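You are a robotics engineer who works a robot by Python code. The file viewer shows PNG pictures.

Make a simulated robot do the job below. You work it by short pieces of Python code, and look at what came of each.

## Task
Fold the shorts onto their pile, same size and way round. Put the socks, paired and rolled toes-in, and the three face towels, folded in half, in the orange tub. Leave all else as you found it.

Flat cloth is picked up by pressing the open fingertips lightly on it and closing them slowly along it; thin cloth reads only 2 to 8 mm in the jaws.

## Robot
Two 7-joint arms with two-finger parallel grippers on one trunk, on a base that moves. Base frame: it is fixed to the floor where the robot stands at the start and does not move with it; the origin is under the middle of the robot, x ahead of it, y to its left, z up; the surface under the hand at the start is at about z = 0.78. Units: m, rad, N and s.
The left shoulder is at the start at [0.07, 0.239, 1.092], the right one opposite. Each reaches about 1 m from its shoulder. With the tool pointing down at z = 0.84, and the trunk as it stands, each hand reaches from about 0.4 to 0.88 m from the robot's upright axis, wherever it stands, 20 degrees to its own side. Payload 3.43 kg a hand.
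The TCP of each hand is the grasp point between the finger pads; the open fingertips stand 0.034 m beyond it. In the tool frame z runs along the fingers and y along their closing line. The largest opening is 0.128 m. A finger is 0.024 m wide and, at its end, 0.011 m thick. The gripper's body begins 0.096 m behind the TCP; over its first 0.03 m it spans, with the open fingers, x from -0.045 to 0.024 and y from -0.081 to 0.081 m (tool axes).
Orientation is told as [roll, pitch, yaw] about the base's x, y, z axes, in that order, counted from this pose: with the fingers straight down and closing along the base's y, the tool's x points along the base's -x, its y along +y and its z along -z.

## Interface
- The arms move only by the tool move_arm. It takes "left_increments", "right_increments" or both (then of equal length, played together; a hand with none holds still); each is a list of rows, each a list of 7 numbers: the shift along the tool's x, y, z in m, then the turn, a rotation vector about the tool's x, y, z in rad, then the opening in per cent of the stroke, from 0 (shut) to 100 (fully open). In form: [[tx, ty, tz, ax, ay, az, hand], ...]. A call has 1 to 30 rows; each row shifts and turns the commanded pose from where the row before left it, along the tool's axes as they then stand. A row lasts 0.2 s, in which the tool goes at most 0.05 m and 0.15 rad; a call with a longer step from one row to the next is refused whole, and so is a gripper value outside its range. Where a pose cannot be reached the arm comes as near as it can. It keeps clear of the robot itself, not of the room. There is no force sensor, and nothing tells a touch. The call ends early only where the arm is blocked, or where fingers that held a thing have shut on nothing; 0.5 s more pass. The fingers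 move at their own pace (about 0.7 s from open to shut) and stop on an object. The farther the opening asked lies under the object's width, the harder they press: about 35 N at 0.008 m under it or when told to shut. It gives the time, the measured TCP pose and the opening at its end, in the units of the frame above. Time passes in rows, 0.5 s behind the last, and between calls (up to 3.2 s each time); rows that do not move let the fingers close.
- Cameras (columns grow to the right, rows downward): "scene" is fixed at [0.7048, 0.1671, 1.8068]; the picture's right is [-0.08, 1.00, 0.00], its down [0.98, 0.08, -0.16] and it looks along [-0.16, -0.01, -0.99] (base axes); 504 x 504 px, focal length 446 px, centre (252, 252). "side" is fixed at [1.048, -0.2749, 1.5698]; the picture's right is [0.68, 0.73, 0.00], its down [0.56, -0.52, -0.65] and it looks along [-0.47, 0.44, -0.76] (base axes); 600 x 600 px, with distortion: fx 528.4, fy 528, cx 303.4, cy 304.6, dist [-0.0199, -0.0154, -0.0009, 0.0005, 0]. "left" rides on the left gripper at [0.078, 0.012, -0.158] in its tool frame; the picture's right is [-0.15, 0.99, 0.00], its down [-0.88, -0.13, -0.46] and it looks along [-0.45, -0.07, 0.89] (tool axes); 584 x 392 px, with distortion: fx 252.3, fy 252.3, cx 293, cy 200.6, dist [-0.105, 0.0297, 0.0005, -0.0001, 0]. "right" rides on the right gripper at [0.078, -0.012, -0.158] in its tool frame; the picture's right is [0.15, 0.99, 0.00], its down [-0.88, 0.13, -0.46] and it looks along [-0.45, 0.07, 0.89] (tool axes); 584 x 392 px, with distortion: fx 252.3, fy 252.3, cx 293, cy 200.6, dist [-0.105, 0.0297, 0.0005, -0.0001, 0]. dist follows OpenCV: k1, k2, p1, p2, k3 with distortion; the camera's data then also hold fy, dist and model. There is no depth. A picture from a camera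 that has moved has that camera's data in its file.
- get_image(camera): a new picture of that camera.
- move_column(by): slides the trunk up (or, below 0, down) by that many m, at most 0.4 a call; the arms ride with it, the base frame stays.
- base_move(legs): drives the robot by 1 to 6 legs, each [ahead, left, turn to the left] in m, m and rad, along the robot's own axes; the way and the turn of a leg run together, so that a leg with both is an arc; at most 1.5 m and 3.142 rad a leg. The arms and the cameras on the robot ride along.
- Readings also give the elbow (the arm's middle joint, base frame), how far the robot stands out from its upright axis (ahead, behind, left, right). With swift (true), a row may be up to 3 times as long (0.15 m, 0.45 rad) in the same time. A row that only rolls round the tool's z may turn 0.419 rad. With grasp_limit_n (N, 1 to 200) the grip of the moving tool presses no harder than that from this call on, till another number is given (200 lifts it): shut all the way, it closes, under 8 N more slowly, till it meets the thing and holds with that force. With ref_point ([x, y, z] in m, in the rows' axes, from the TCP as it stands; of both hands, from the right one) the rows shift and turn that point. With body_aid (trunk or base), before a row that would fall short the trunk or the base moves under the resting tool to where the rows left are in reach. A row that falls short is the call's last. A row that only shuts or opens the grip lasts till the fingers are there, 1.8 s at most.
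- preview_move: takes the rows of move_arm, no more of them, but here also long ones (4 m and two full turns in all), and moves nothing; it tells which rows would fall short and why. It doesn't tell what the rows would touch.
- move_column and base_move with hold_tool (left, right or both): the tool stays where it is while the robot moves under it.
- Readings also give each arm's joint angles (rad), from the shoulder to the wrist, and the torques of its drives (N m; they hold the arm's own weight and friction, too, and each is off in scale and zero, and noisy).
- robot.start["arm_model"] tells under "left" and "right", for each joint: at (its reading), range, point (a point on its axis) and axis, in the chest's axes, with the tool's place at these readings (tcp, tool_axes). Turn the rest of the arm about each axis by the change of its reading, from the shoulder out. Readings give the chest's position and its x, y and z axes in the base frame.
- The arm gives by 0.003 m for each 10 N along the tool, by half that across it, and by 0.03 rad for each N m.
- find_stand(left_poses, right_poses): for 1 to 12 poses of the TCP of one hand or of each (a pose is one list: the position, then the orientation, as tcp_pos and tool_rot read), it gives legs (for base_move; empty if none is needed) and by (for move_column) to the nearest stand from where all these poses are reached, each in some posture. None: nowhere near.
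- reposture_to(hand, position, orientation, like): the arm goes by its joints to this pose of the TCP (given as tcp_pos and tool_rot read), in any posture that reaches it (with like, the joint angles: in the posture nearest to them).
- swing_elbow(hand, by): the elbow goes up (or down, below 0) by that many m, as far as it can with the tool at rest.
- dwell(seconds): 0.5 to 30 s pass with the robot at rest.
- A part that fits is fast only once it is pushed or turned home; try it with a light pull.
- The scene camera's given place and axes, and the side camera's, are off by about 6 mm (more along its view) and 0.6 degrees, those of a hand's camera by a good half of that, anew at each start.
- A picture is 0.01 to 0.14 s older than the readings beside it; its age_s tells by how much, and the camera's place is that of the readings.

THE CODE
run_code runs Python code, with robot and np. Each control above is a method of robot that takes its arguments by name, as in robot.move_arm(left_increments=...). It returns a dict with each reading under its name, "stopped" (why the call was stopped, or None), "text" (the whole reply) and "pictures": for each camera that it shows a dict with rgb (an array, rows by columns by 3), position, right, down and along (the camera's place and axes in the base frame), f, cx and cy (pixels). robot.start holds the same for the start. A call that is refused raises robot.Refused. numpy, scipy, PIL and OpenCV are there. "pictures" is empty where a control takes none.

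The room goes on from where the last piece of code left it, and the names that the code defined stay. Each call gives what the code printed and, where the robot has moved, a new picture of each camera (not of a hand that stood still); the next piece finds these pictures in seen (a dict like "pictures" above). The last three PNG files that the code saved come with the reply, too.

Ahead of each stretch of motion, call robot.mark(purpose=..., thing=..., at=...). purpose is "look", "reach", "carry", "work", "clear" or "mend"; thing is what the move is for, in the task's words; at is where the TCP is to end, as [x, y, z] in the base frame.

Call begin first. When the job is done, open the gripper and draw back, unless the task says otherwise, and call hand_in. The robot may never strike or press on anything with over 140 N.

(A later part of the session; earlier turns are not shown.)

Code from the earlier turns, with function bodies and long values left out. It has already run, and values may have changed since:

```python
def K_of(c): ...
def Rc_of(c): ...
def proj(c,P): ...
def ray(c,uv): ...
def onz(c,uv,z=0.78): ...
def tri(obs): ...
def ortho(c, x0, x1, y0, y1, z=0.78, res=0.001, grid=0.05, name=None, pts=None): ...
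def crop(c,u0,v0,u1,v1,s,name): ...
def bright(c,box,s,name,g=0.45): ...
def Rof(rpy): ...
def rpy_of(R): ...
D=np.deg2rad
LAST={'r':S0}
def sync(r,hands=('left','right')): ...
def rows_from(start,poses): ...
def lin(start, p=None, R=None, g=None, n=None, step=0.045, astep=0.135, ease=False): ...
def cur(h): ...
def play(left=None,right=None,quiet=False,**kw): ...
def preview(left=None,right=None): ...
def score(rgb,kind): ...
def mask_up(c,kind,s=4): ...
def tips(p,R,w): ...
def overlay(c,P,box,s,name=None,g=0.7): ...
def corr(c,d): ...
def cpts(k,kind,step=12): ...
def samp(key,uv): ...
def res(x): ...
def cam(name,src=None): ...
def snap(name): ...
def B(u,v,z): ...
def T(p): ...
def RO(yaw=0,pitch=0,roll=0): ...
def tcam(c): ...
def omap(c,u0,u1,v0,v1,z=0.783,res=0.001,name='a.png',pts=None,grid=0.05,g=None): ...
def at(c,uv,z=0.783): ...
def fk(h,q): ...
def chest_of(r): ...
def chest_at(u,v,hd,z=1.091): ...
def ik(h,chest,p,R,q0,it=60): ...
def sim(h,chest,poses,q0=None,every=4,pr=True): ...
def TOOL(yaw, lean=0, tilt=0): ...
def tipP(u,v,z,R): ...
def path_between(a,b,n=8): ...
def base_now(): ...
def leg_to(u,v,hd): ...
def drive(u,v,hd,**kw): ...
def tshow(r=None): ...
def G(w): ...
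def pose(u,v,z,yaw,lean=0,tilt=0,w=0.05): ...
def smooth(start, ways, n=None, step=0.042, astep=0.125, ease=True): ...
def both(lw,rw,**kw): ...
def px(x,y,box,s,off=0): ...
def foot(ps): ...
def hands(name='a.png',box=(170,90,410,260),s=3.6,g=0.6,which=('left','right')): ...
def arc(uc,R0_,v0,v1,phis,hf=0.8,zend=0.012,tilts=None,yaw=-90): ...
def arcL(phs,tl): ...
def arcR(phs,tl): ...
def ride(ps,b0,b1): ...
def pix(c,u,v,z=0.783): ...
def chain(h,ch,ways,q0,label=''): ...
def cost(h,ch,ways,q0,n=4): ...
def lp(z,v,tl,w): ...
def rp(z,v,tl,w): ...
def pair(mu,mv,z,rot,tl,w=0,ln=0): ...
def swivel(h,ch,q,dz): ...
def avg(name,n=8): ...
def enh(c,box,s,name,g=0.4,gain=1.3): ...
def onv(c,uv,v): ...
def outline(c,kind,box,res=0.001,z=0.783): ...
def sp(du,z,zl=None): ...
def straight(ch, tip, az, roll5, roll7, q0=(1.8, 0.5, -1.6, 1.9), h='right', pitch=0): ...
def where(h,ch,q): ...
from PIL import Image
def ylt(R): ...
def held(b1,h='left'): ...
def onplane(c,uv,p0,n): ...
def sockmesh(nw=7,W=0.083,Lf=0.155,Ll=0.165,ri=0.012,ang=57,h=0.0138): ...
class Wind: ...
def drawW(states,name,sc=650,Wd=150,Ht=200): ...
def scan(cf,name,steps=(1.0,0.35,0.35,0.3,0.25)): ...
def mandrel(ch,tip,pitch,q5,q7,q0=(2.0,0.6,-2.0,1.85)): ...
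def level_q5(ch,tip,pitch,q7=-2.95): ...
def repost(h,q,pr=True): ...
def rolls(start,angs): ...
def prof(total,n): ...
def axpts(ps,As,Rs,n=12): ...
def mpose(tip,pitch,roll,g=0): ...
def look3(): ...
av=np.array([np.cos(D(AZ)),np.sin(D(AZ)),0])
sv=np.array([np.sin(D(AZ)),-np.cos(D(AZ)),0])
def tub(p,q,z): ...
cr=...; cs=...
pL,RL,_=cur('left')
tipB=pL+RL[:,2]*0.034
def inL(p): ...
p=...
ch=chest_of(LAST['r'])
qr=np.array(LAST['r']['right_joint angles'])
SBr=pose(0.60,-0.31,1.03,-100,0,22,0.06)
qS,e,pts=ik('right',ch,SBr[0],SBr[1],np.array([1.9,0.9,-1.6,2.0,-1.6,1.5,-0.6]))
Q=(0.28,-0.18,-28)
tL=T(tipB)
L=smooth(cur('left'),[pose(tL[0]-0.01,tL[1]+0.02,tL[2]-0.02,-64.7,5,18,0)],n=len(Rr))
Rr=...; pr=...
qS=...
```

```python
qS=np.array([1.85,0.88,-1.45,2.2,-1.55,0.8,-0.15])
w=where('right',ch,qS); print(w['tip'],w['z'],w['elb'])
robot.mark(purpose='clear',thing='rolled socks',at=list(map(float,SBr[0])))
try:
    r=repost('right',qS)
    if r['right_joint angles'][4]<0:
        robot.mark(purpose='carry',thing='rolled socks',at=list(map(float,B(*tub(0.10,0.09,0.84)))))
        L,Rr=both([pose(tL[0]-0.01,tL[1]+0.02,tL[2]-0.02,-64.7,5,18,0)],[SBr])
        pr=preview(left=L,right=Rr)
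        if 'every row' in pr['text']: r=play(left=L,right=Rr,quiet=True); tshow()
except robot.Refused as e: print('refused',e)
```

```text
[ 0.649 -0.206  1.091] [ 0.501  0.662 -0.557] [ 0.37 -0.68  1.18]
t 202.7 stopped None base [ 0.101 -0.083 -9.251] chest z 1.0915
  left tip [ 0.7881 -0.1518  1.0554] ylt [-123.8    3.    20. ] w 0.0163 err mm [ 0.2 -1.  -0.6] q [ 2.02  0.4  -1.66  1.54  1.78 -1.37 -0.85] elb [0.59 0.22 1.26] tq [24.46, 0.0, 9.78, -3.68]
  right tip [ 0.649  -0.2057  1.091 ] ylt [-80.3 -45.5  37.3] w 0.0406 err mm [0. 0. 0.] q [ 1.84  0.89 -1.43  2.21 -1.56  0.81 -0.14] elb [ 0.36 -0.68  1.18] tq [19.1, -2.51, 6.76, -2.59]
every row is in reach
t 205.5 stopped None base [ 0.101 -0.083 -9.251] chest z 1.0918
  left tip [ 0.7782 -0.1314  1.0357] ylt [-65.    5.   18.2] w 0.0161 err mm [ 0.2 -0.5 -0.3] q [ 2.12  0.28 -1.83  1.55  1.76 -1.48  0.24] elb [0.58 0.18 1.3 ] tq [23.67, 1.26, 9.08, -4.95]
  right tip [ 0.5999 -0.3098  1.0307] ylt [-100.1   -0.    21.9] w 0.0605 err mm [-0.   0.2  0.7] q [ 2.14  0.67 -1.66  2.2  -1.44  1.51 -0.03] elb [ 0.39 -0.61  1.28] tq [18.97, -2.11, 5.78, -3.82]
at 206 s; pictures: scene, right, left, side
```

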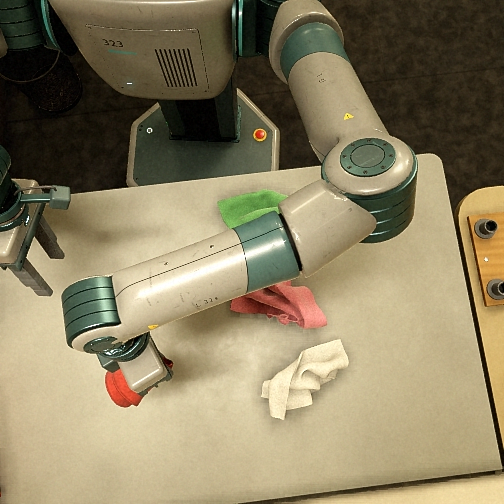

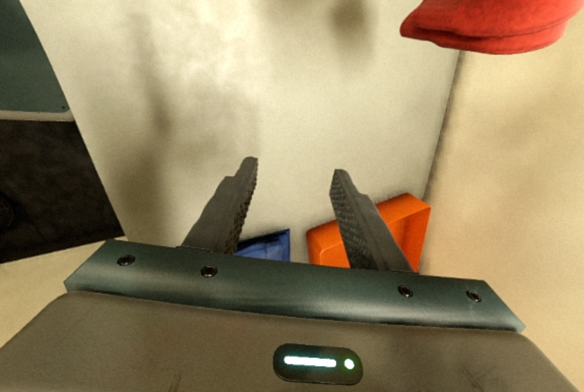

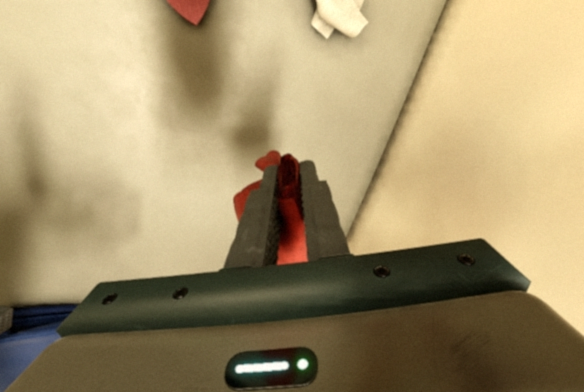

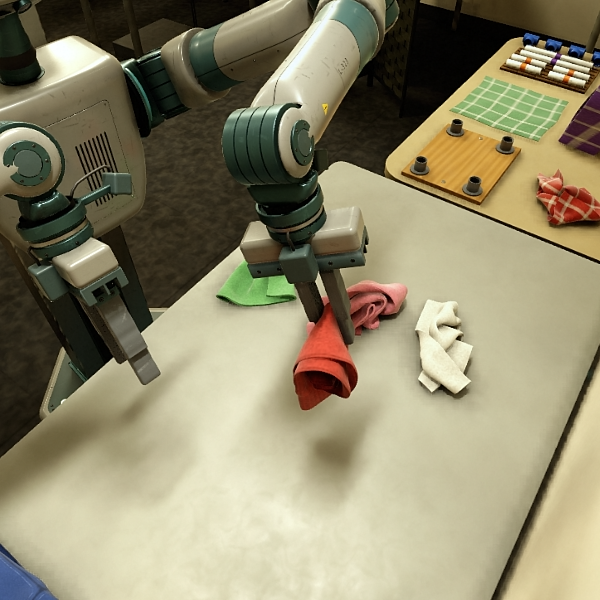

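```python
Q=(0.245,-0.215,-27)
ch=chest_at(*Q); ql=np.array(LAST['r']['left_joint angles'])
chain('left',ch,[pose(*tub(0.08,0.09,0.93),-83.5,12,20,0),pose(*tub(0.12,0.09,0.87),-83.5,15,22,0),pose(*tub(0.10,0.09,0.80),-83.5,15,22,0)],ql,'B')
print(where('right',ch,np.array(LAST['r']['right_joint angles']))['elb'])
r=drive(*Q); tshow()
```

```text
B left [ 0.95 -0.61  0.96] err 0.0 [ 1.84  0.   -1.88  0.99  1.62 -1.26  0.05] elb [ 0.78 -0.25  1.2 ] wr [ 0.86 -0.58  1.18]
   B left [ 0.99 -0.61  0.9 ] err 0.0001 [ 1.75  0.03 -1.92  0.97  1.53 -1.12  0.06] elb [ 0.79 -0.24  1.16] wr [ 0.89 -0.56  1.11]
   B left [ 0.97 -0.61  0.83] err 0.0001 [ 1.68  0.03 -1.98  1.03  1.45 -1.05  0.18] elb [ 0.79 -0.25  1.13] wr [ 0.87 -0.56  1.04]
[ 0.36 -0.81  1.28]
base [  0.247  -0.214 -26.611] stopped None
t 210.7 stopped None base [  0.247  -0.214 -26.611] chest z 1.0917
  left tip [ 0.8754 -0.4678  1.035 ] ylt [-82.2   4.8  18.1] w 0.0161 err mm [0. 0. 0.] q [ 2.12  0.28 -1.84  1.54  1.76 -1.48  0.25] elb [ 0.78 -0.12  1.3 ] tq [24.58, 2.1, 9.04, -4.33]
  right tip [ 0.6515 -0.5835  1.0301] ylt [-117.8   -0.    21.9] w 0.0605 err mm [0. 0. 0.] q [ 2.14  0.67 -1.66  2.2  -1.44  1.51 -0.03] elb [ 0.36 -0.81  1.28] tq [18.95, -2.01, 6.42, -3.9]
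at 211 s; pictures: scene, right, left, side
```

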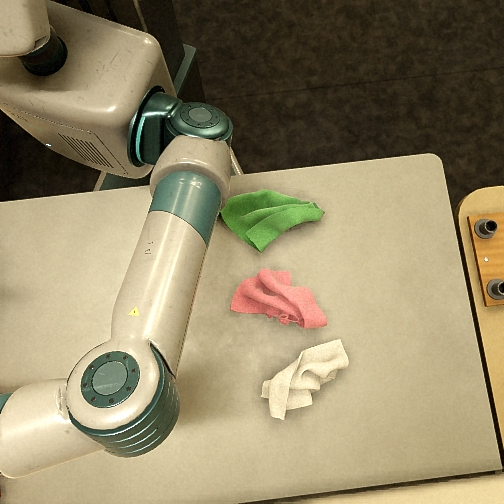

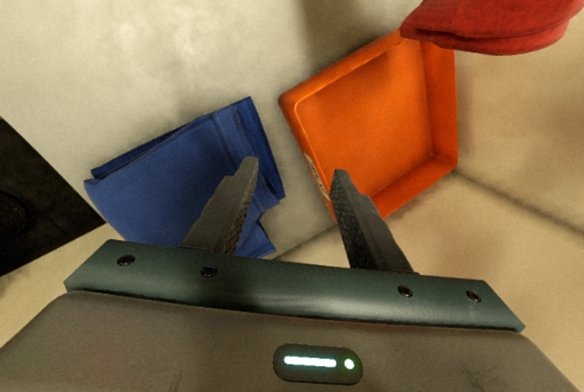

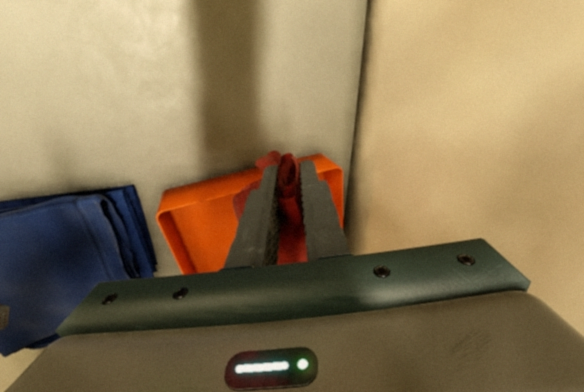

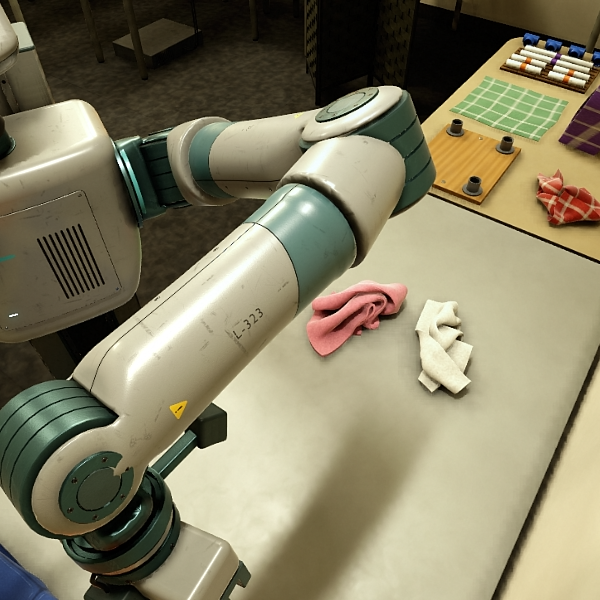

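```python
cr=avg('right',5); cl=avg('left',5)
def tubpts(h,z,n=9):
    s=np.linspace(-h,h,n); return np.array([B(*tub(a,b,z)) for t in s for a,b in ((t,h),(t,-h),(h,t),(-h,t))])
P=np.vstack([tubpts(0.152,0.858),tubpts(0.14,0.784)])
overlay(cr,P,(265,15,475,235),4.5,'a.png',g=0.8)
overlay(cl,P,(145,140,360,290),4.5,'b.png',g=0.7)
```

```text
at 211 s; pictures: a.png, b.png
```

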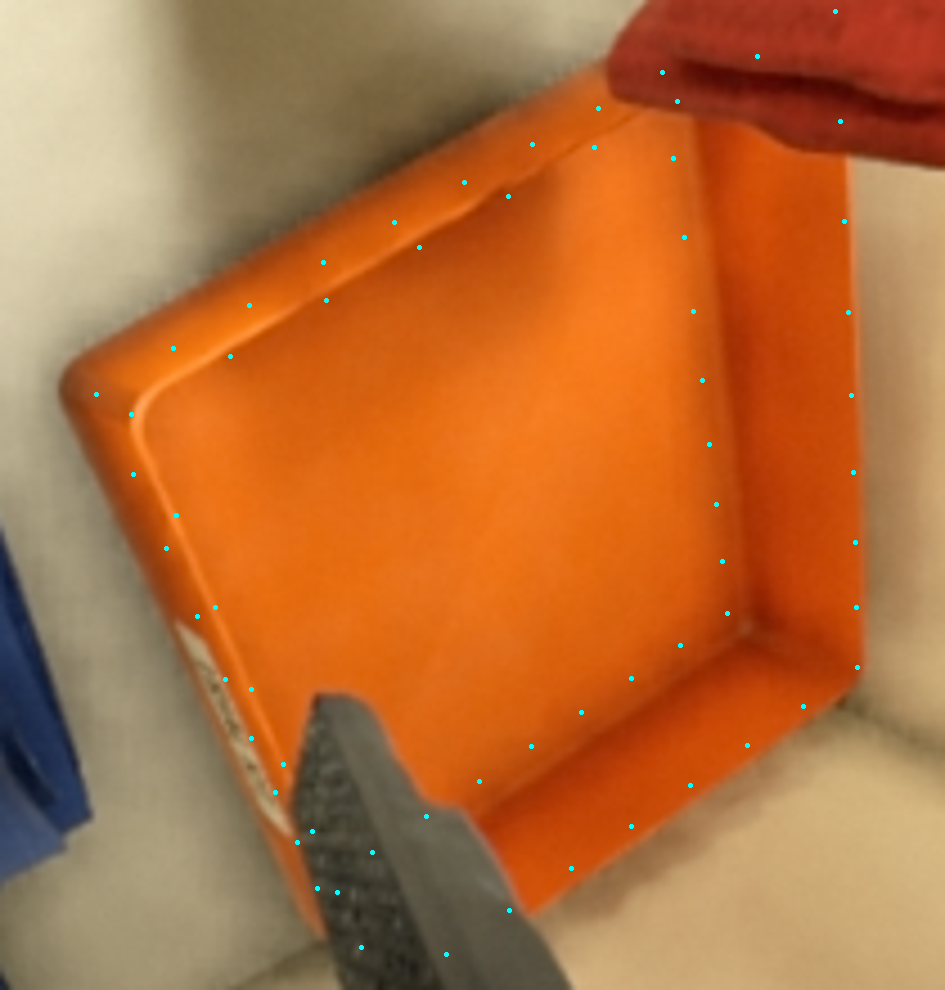

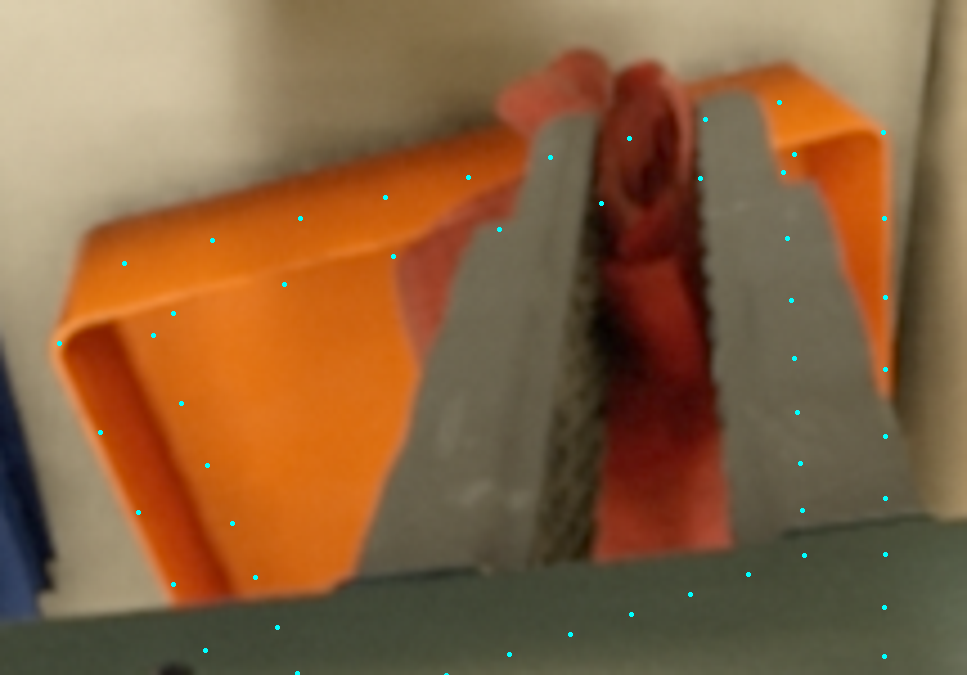

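```python
ways=[pose(*tub(0.03,0.16,0.99),-40,8,6,0),pose(*tub(0.048,0.085,0.915),0,13,-4,0),pose(*tub(0.05,0.072,0.864),6.5,15,-6,0)]
w2=[pose(*tub(0.05,0.042,0.846),6.5,15,-13,0),pose(*tub(0.05,0.008,0.820),6.5,15,-24,0),pose(*tub(0.05,-0.018,0.802),6.5,15,-30,0)]
L=smooth(cur('left'),ways,step=0.035); L+=[L[-1]]+smooth(ways[-1],w2,step=0.016,astep=0.07); print(len(L))
sim('left',chest_of(LAST['r']),L,every=6)
pr=preview(left=L[:30])
if 'every row' in pr['text']:
    r=play(left=L,quiet=True); tshow()
    cr=avg('right',3); cl=avg('left',3)
    enh(cr,(300,40,470,190),5,'a.png',g=0.7,gain=1.25); enh(cl,(180,90,400,270),4,'b.png',g=0.7,gain=1.25)
```

```text
24
left 5 tcp [ 0.9  -0.54  1.03] err 0.0 q [ 1.99  0.06 -1.87  1.08  1.87 -1.5   0.64] elb [ 0.77 -0.22  1.26] wr [ 0.85 -0.54  1.26]
left 11 tcp [ 0.92 -0.62  0.96] err 0.0 q [ 1.85 -0.12 -1.95  0.75  1.86 -1.38  1.22] elb [ 0.74 -0.29  1.2 ] wr [ 0.87 -0.6   1.19]
left 17 tcp [ 0.93 -0.66  0.88] err 0.0 q [ 1.74 -0.16 -2.    0.75  1.78 -1.16  1.45] elb [ 0.74 -0.31  1.15] wr [ 0.86 -0.62  1.11]
left 23 tcp [ 0.94 -0.71  0.83] err 0.0001 q [ 1.62 -0.11 -1.97  0.8   1.68 -0.77  1.48] elb [ 0.76 -0.29  1.1 ] wr [ 0.87 -0.6   1.03]
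every row is in reach
t 216.6 stopped None base [  0.247  -0.214 -26.611] chest z 1.0919
  left tip [ 0.9451 -0.7286  0.8024] ylt [  6.4  15.1 -30. ] w 0.0156 err mm [0.3 0.6 0.4] q [ 1.62 -0.1  -1.95  0.82  1.64 -0.78  1.5 ] elb [ 0.76 -0.28  1.1 ] tq [29.63, 0.56, 7.42, -3.57]
  right tip [ 0.6508 -0.5826  1.0307] ylt [-117.7   -0.    21.9] w 0.0605 err mm [-0.6  0.8  0.6] q [ 2.14  0.67 -1.66  2.21 -1.44  1.51 -0.03] elb [ 0.36 -0.81  1.28] tq [18.61, -2.95, 6.0, -4.26]
at 217 s; pictures: scene, left, side, a.png, b.png
```

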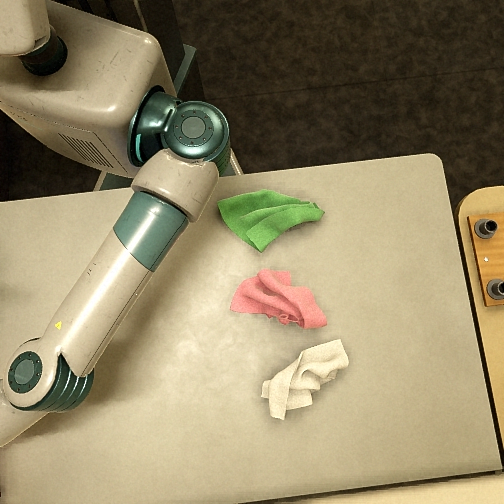

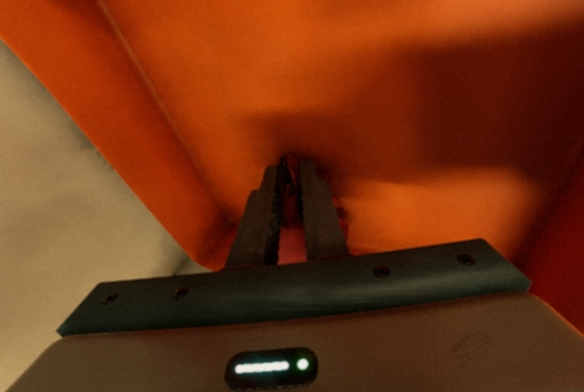

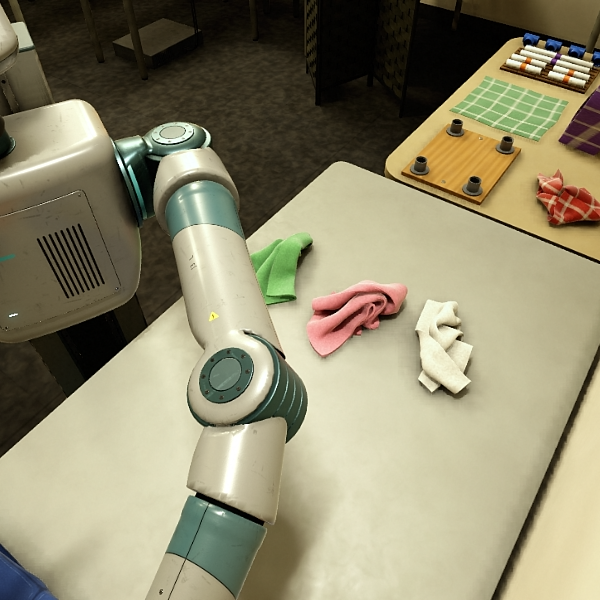

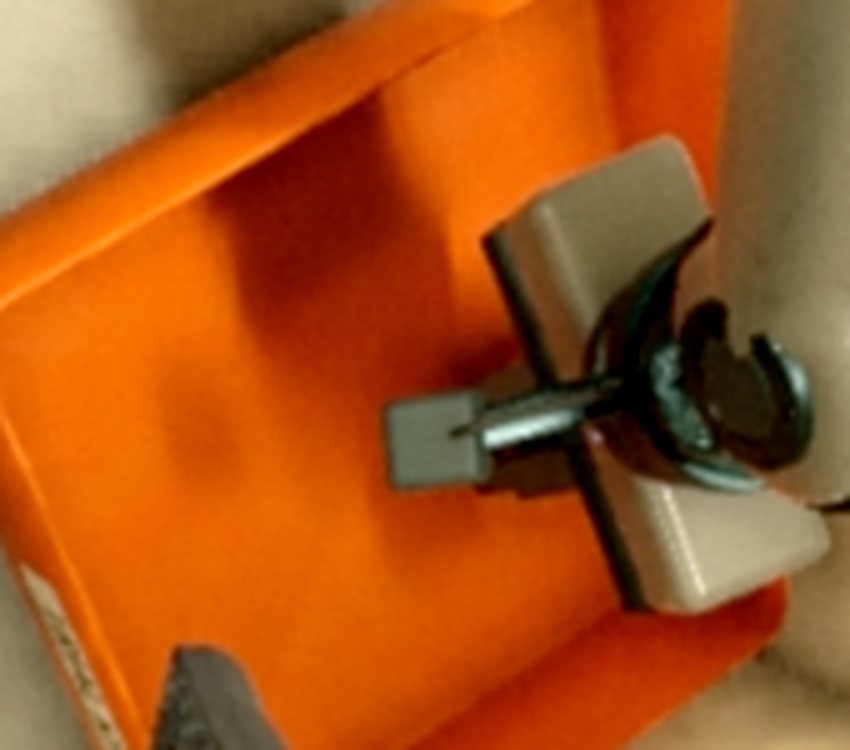

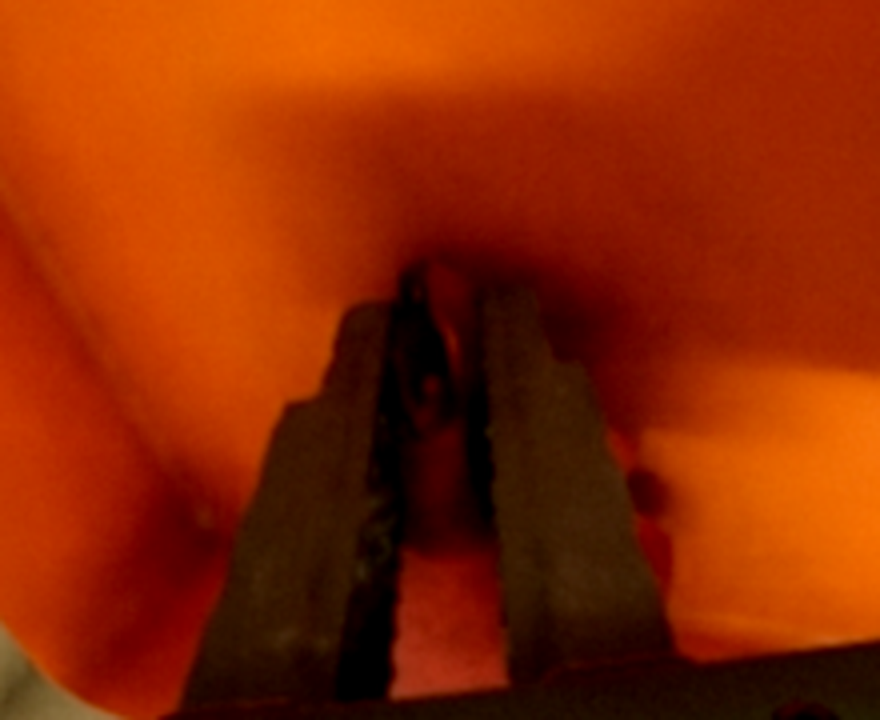

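```python
o1=pose(*tub(0.05,-0.012,0.817),6.5,15,-30,0.052)
o2=pose(*tub(0.028,0.008,0.855),6.5,13,-26,0.062)
o3=pose(*tub(-0.01,0.06,0.95),0,8,-12,0.07)
robot.mark(purpose='clear',thing='rolled socks',at=list(map(float,o3[0])))
L=lin((cur('left')[0],cur('left')[1],G(0.016)),*o1,n=6)+smooth(o1,[o2,o3],step=0.03)
pr=preview(left=L)
if 'every row' in pr['text']:
    r=play(left=L,quiet=True); tshow()
    cr=avg('right',3); cl=avg('left',4)
    enh(cr,(300,40,470,190),5,'a.png',g=0.7,gain=1.25); enh(cl,(160,100,400,280),4,'b.png',g=0.7,gain=1.25)
```

```text
every row is in reach
t 219.8 stopped None base [  0.247  -0.214 -26.611] chest z 1.0918
  left tip [ 0.8753 -0.6579  0.9504] ylt [  0.    8.2 -12.1] w 0.0709 err mm [-1.1  0.7  0.4] q [ 1.89 -0.08 -1.87  0.92  1.91 -1.29  1.4 ] elb [ 0.75 -0.27  1.22] tq [27.56, 3.11, 7.21, -4.43]
  right tip [ 0.6509 -0.5826  1.0306] ylt [-117.7   -0.    21.9] w 0.0605 err mm [-0.5  0.8  0.5] q [ 2.14  0.67 -1.66  2.2  -1.44  1.51 -0.03] elb [ 0.36 -0.81  1.28] tq [18.23, -2.41, 5.76, -4.0]
at 220 s; pictures: scene, left, side, a.png, b.png
```

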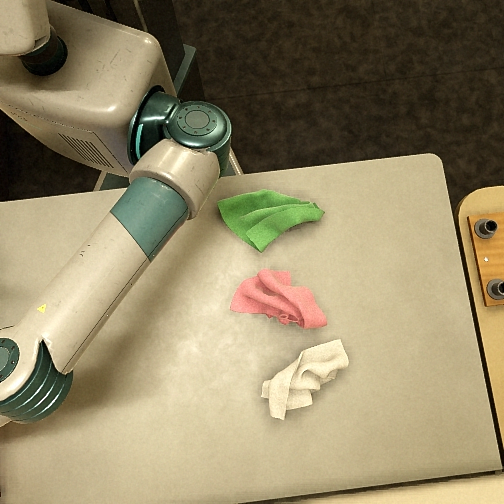

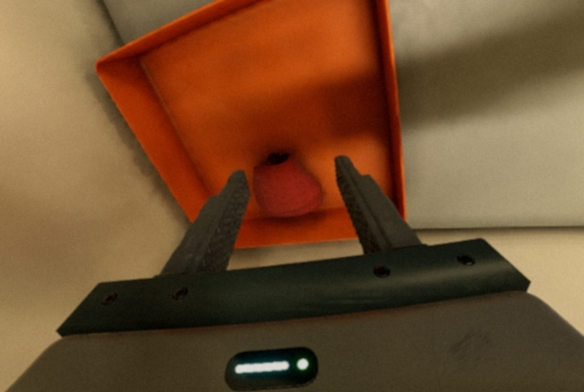

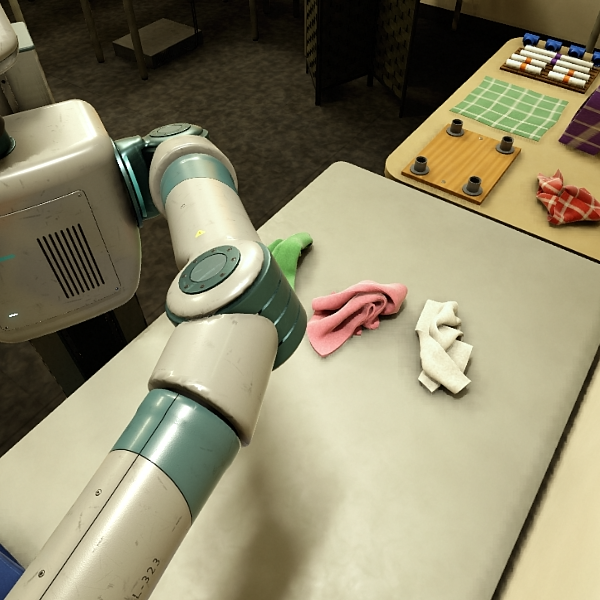

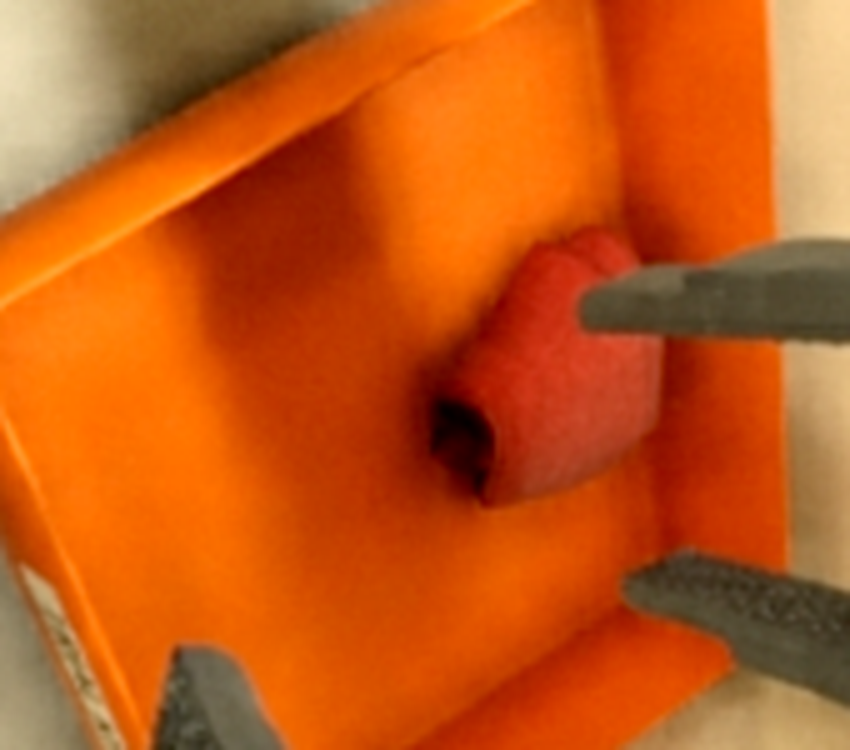

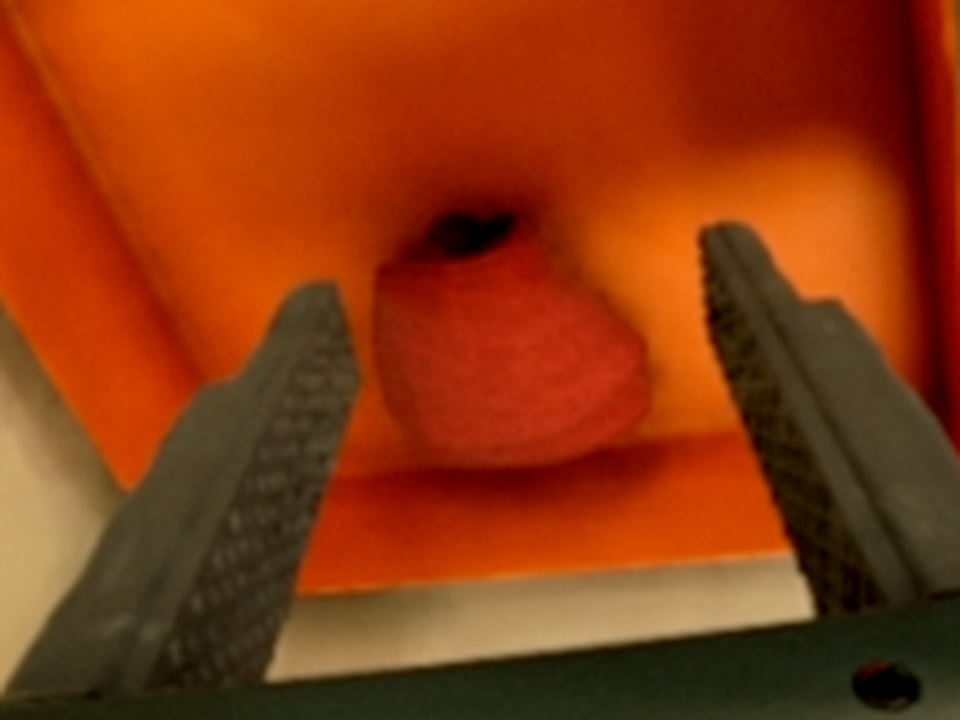

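```python
cs=avg('side',12); cc=avg('scene',12)
CS0,CC0=cs,cc
a=overlay(cc,None,(222,260,337,338),7.5,g=1.3); b=overlay(cs,None,(298,272,415,364),6.36,g=1.2)
h=min(a.height,b.height); Image.fromarray(np.hstack([np.array(a)[:h],np.array(b)[:h]])).save('a.png')
omap(cc,0.38,0.98,-0.08,0.30,z=0.79,res=0.0006,name='b.png',g=1.3)
```

```text
at 220 s; pictures: a.png, b.png
```

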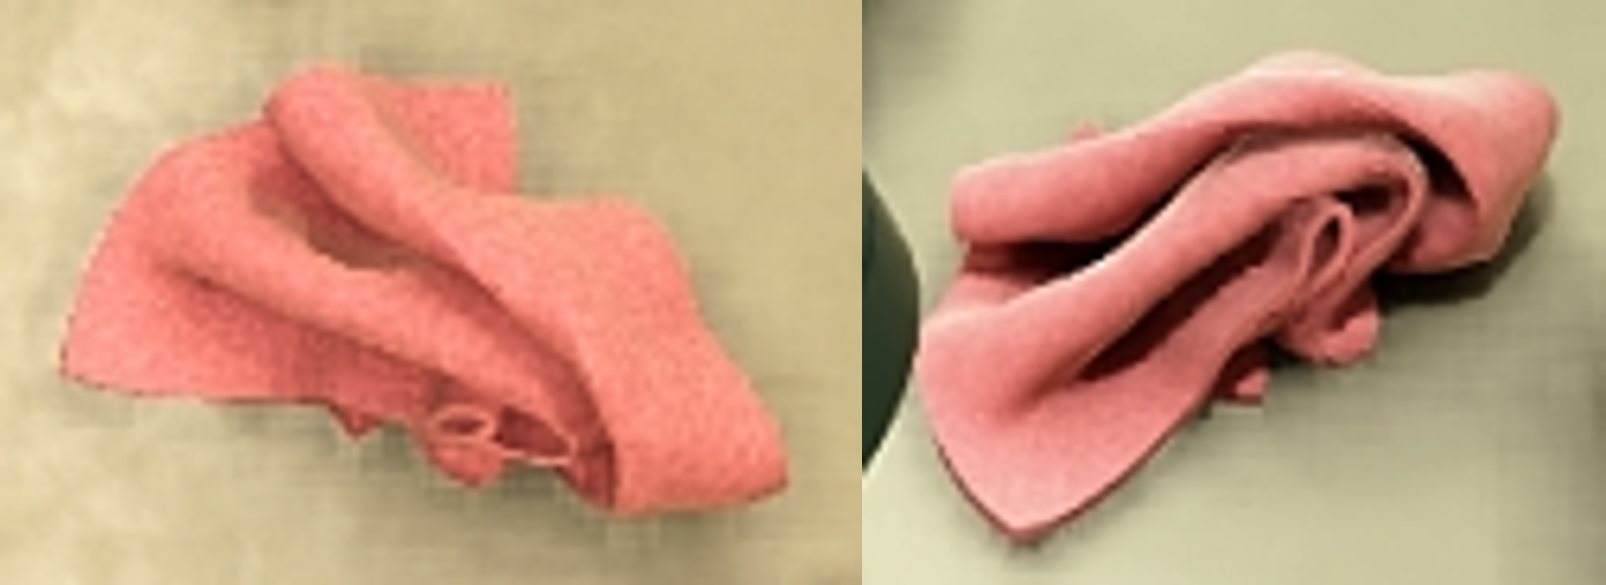

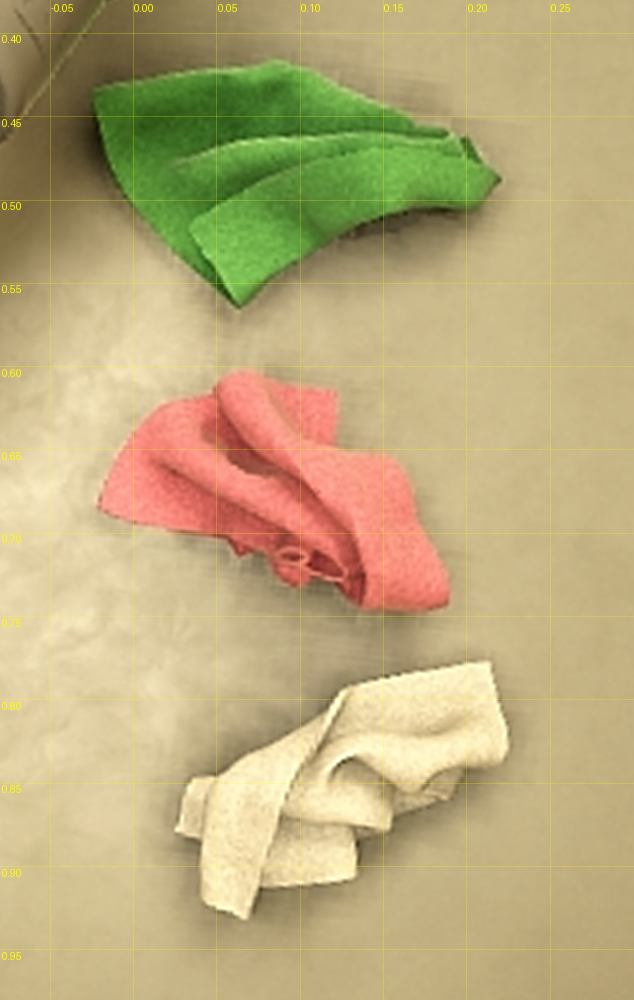

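```python
robot.mark(purpose='reach',thing='pink face towel',at=list(map(float,B(0.677,-0.003,0.815))))
r=drive(0.10,-0.12,18); tshow()
HR=pose(0.672,-0.018,0.86,-20,0,10,0.034); HL=pose(0.625,0.19,0.90,-88,12,6,0.034)
L,Rr=both([pose(0.76,0.13,0.96,-25,8,0,0.05),HL],[HR])
sim('left',chest_of(r),L,every=5); sim('right',chest_of(r),Rr,every=5)
pr=preview(left=L,right=Rr)
if 'every row' in pr['text']:
    r=play(left=L,right=Rr,quiet=True); tshow()
    cr=avg('right',4); cl=avg('left',4); cs=avg('side',4)
    enh(cr,(170,50,430,260),4,'a.png',g=0.9,gain=1.2); enh(cl,(170,90,430,280),4,'b.png',g=0.9,gain=1.2)
```

```text
base [ 0.1   -0.121 18.079] stopped None
t 222.7 stopped None base [ 0.1   -0.121 18.079] chest z 1.0918
  left tip [0.8601 0.0097 0.9506] ylt [ 44.8   8.2 -12.1] w 0.0709 err mm [0. 0. 0.] q [ 1.89 -0.08 -1.87  0.92  1.91 -1.29  1.41] elb [0.5  0.19 1.22] tq [27.38, 3.09, 7.21, -4.55]
  right tip [ 0.6477 -0.0952  1.0309] ylt [-72.9  -0.   22. ] w 0.0605 err mm [0. 0. 0.] q [ 2.14  0.67 -1.66  2.2  -1.44  1.51 -0.03] elb [ 0.6  -0.46  1.28] tq [18.2, -2.04, 5.52, -3.95]
left 4 tcp [0.82 0.07 0.99] err 0.0 q [ 1.89  0.08 -1.82  1.07  1.9  -1.33  0.9 ] elb [0.48 0.26 1.22] wr [0.77 0.09 1.22]
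left 9 tcp [0.77 0.12 0.99] err 0.0002 q [ 1.9   0.24 -1.78  1.26  1.88 -1.39  0.38] elb [0.45 0.32 1.22] wr [0.74 0.14 1.23]
left 14 tcp [0.71 0.16 0.98] err 0.0 q [ 1.88  0.44 -1.73  1.53  1.84 -1.37 -0.09] elb [0.41 0.39 1.21] wr [0.68 0.19 1.21]
left 19 tcp [0.64 0.19 0.94] err 0.0 q [ 1.81  0.64 -1.69  1.78  1.81 -1.33 -0.59] elb [0.36 0.46 1.18] wr [0.61 0.24 1.17]
left 21 tcp [0.62 0.2  0.93] err 0.0001 q [ 1.79  0.69 -1.69  1.84  1.8  -1.32 -0.71] elb [0.34 0.47 1.17] wr [0.59 0.24 1.16]
right 4 tcp [ 0.64 -0.08  1.03] err 0.0001 q [ 2.05  0.66 -1.68  2.17 -1.49  1.45 -0.24] elb [ 0.62 -0.45  1.25] wr [ 0.57 -0.12  1.25]
right 9 tcp [ 0.65 -0.06  0.98] err 0.0002 q [ 1.96  0.64 -1.7   2.13 -1.52  1.38 -0.49] elb [ 0.63 -0.44  1.22] wr [ 0.6  -0.1   1.21]
right 14 tcp [ 0.66 -0.05  0.94] err 0.0002 q [ 1.87  0.61 -1.72  2.06 -1.53  1.33 -0.75] elb [ 0.65 -0.42  1.19] wr [ 0.62 -0.09  1.17]
right 19 tcp [ 0.67 -0.03  0.9 ] err 0.0002 q [ 1.79  0.57 -1.74  1.96 -1.52  1.3  -1.03] elb [ 0.66 -0.4   1.17] wr [ 0.65 -0.07  1.13]
right 21 tcp [ 0.67 -0.02  0.89] err 0.0 q [ 1.77  0.55 -1.74  1.94 -1.52  1.3  -1.1 ] elb [ 0.66 -0.4   1.16] wr [ 0.66 -0.06  1.13]
every row is in reach
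t 228.1 stopped None base [ 0.1   -0.121 17.965] chest z 1.0924
  left tip [0.6248 0.1907 0.899 ] ylt [-88.   12.1   6. ] w 0.0357 err mm [-0.2  0.8 -1. ] q [ 1.79  0.69 -1.68  1.85  1.79 -1.32 -0.7 ] elb [0.34 0.47 1.16] tq [22.62, -1.17, 10.28, -1.94]
  right tip [ 0.672  -0.0182  0.8598] ylt [-20.1   0.2   9.9] w 0.0341 err mm [-0.2 -0.1 -0.2] q [ 1.76  0.56 -1.73  1.96 -1.52  1.31 -1.09] elb [ 0.66 -0.4   1.16] tq [23.23, 0.45, 7.16, -1.14]
at 228 s; pictures: scene, right, left, side, a.png, b.png
```

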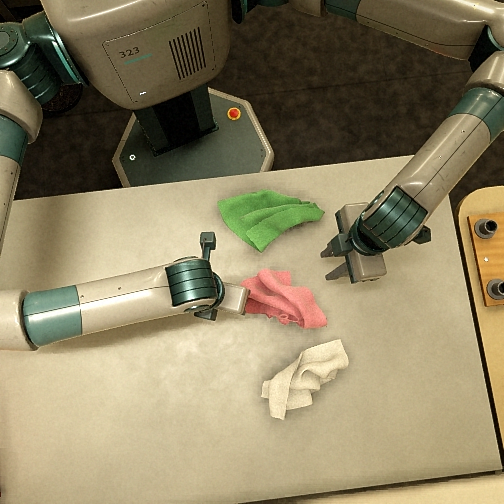

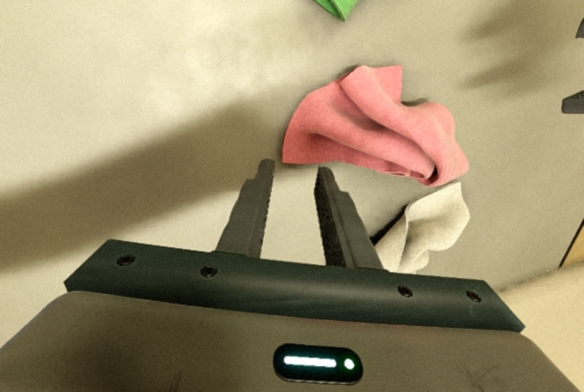

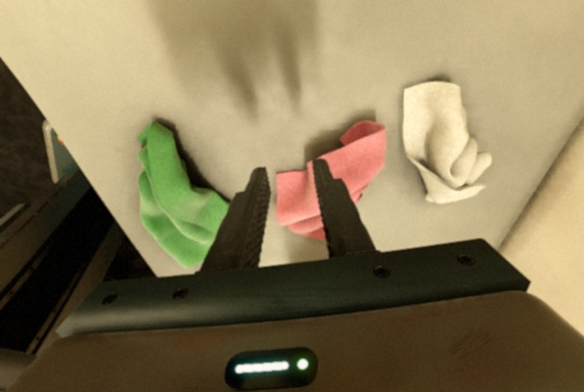

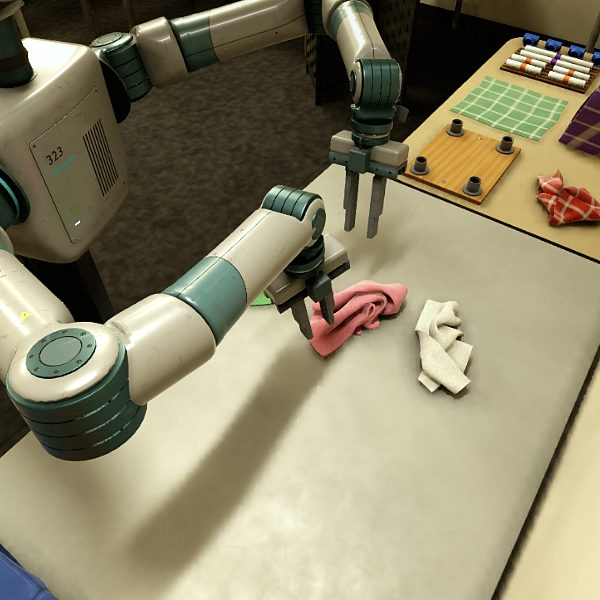

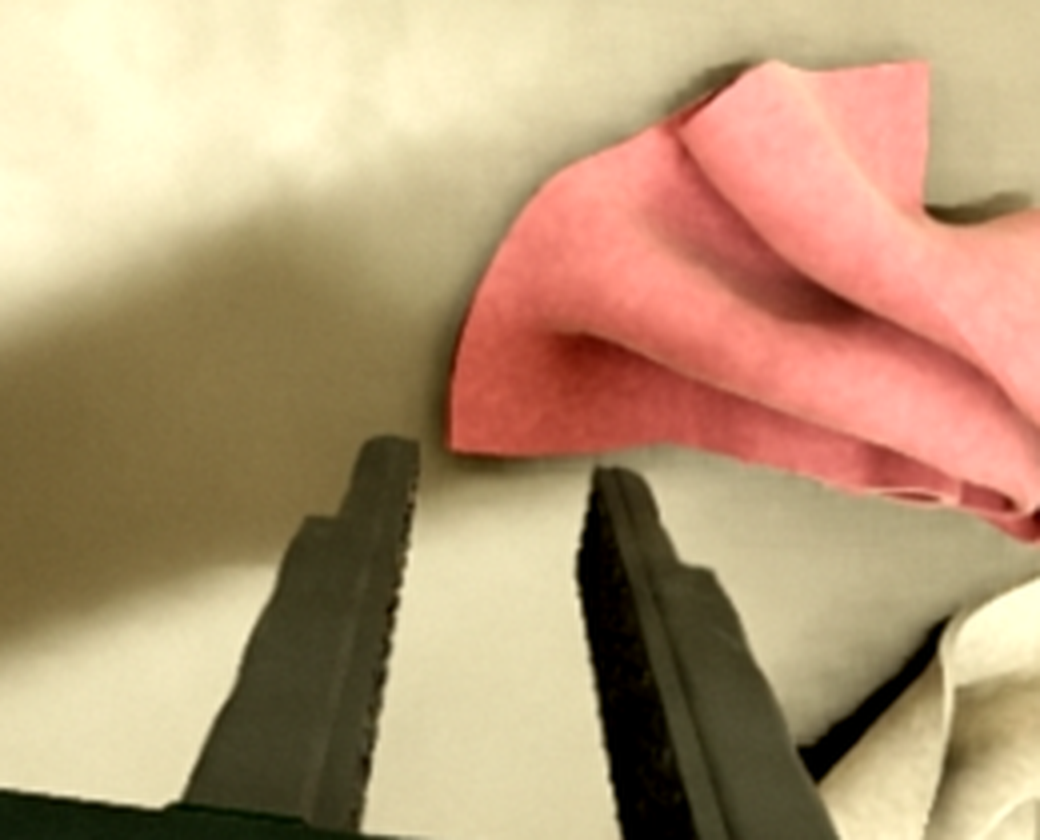

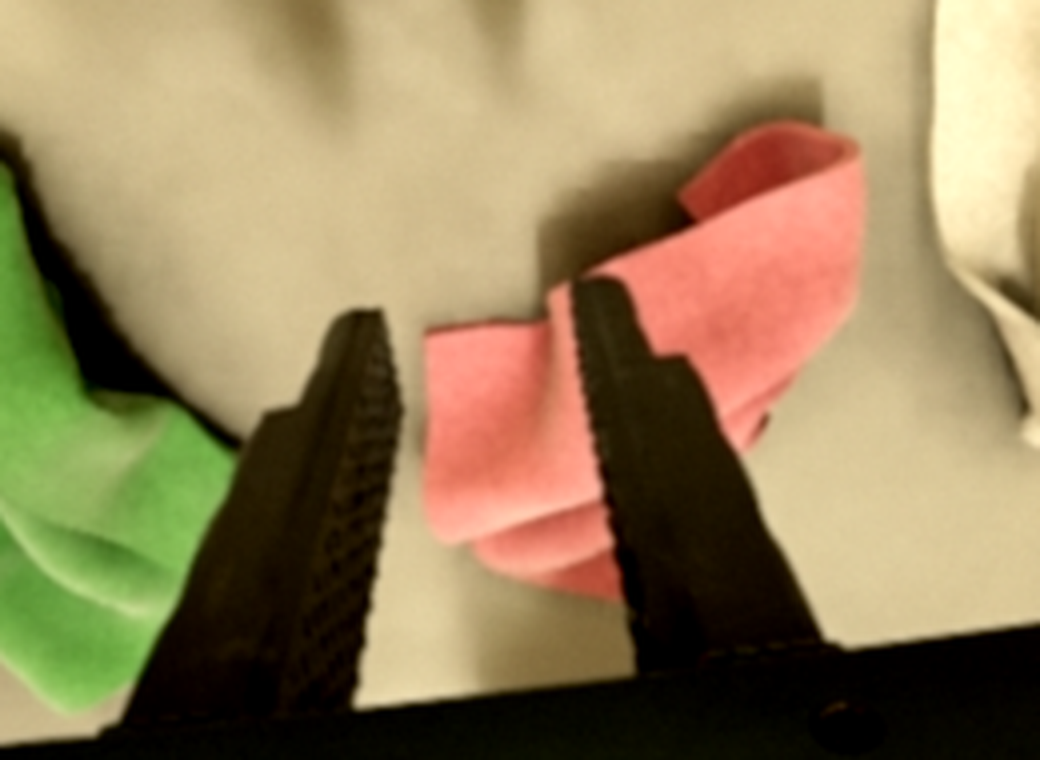

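```python
bR=(170,50); bL=(170,90)
pr_=lambda x,y:px(x,y,bR,4); pl_=lambda x,y:px(x,y,bL,4)
sc_=lambda x,y:px(x,y,(222,260),7.5); sd_=lambda x,y:px(x,y,(298,272),6.36,862)
p,e=tri([(cr,pr_(451,451)),(CC0,sc_(61,376)),(CS0,sd_(1018,538))]); P1=T(p); print('P1',P1.round(4),e)
p,e=tri([(cr,pr_(929,61)),(CC0,sc_(511,84)),(cl,pl_(425,333))]); P2=T(p); print('P2',P2.round(4),e)
print('R edge',[at(cr,pr_(*x),P1[2]) for x in [(451,451),(455,380),(470,310),(540,457),(620,448)]])
print('L edge',[at(cl,pl_(*x),P2[2]) for x in [(425,333),(425,420),(424,490),(490,325),(545,320)]])
```

```text
P1 [ 0.6851 -0.0214  0.7885] [0.0007, 0.0003, 0.0006]
P2 [0.6138 0.1238 0.7843] [0.0005, 0.0006, 0.0004]
R edge [array([[ 0.6854, -0.0207,  0.7885]]), array([[ 0.6662, -0.0153,  0.7885]]), array([[ 0.6491, -0.0075,  0.7885]]), array([[0.6937, 0.003 , 0.7885]]), array([[0.6972, 0.0258, 0.7885]])]
L edge [array([[0.6136, 0.1242, 0.7843]]), array([[0.6087, 0.0884, 0.7843]]), array([[0.6039, 0.056 , 0.7843]]), array([[0.6354, 0.1234, 0.7843]]), array([[0.6541, 0.122 , 0.7843]])]
at 228 s; pictures: none, as the robot has not moved
```

```python
ZT=0.7806
def dirv(a): return np.array([np.cos(D(a)),np.sin(D(a)),0])
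def pinch(C,yaw,ex,inner=+1,b=0.026,m=0.007,zs=ZT,dz=0.0016,press=0.002,lean=0,along=0.012,n=6,stay=1.0):
    # C corner; ex=+1: held edge runs along tool +x, -1: along tool -x; inner: sign of tool y of the finger on the cloth
    nn=dirv(yaw+90)*inner; e=dirv(yaw+180)*ex; out=[]
    for w in np.linspace(b+m,0.003,n+1):
        t=np.rad2deg(np.arcsin(dz/(w+0.011))); c=np.array([C[0],C[1],0])+e*along+nn*(b-(1-stay)*(b+m-w)-w/2)
        z=zs-press+(w/2+0.011)*np.sin(D(t))+0.012*abs(np.sin(D(lean)))
        out.append(pose(c[0],c[1],z,yaw,lean,t*inner,w))
    last=(out[-1][0],out[-1][1],0)
    return out[0],out[1:]+[last,last]
def up(ps,dz,g=None): return (ps[0]+np.array([0,0,dz]),ps[1],ps[2] if g is None else g)
d0,cl0=pinch(P1,-17,+1)
Rr=smooth(cur('right'),[up(d0,0.02),d0],step=0.022)+[d0]+cl0
tipR=T(cl0[-1][0]+cl0[-1][1][:,2]*0.034)
LR=pose(tipR[0]-0.002,tipR[1]-0.006,0.808,-25,0,33,0)
Rr+=lin(cl0[-1],*LR,n=5)
dL,clL=pinch(P2,-95,-1)
HL=pose(0.622,0.135,0.835,-95,10,3,0.033)
L=smooth(cur('left'),[HL],n=len(Rr))
pr=preview(left=L,right=Rr)
if 'every row' in pr['text']:
    r=play(left=L,right=Rr,quiet=True,grasp_limit_n=18); tshow(); hands('a.png',g=0.8)
```

```text
every row is in reach
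t 232.5 stopped None base [ 0.1   -0.121 17.965] chest z 1.0923
  left tip [0.6223 0.1344 0.8338] ylt [-94.8  10.    3.1] w 0.0328 err mm [ 0.3 -0.6 -1.2] q [ 1.71  0.56 -1.74  1.85  1.73 -1.28 -0.7 ] elb [0.39 0.44 1.14] tq [23.12, -0.01, 10.3, -1.3]
  right tip [ 0.6792 -0.0018  0.8081] ylt [-24.8  -0.1  32.9] w 0.0042 err mm [ 0.5 -1.3  0.2] q [ 1.57  0.74 -1.74  2.17 -2.06  0.98 -0.8 ] elb [ 0.64 -0.47  1.09] tq [20.47, 1.24, 7.16, 1.31]
at 233 s; pictures: scene, right, left, side, a.png
```

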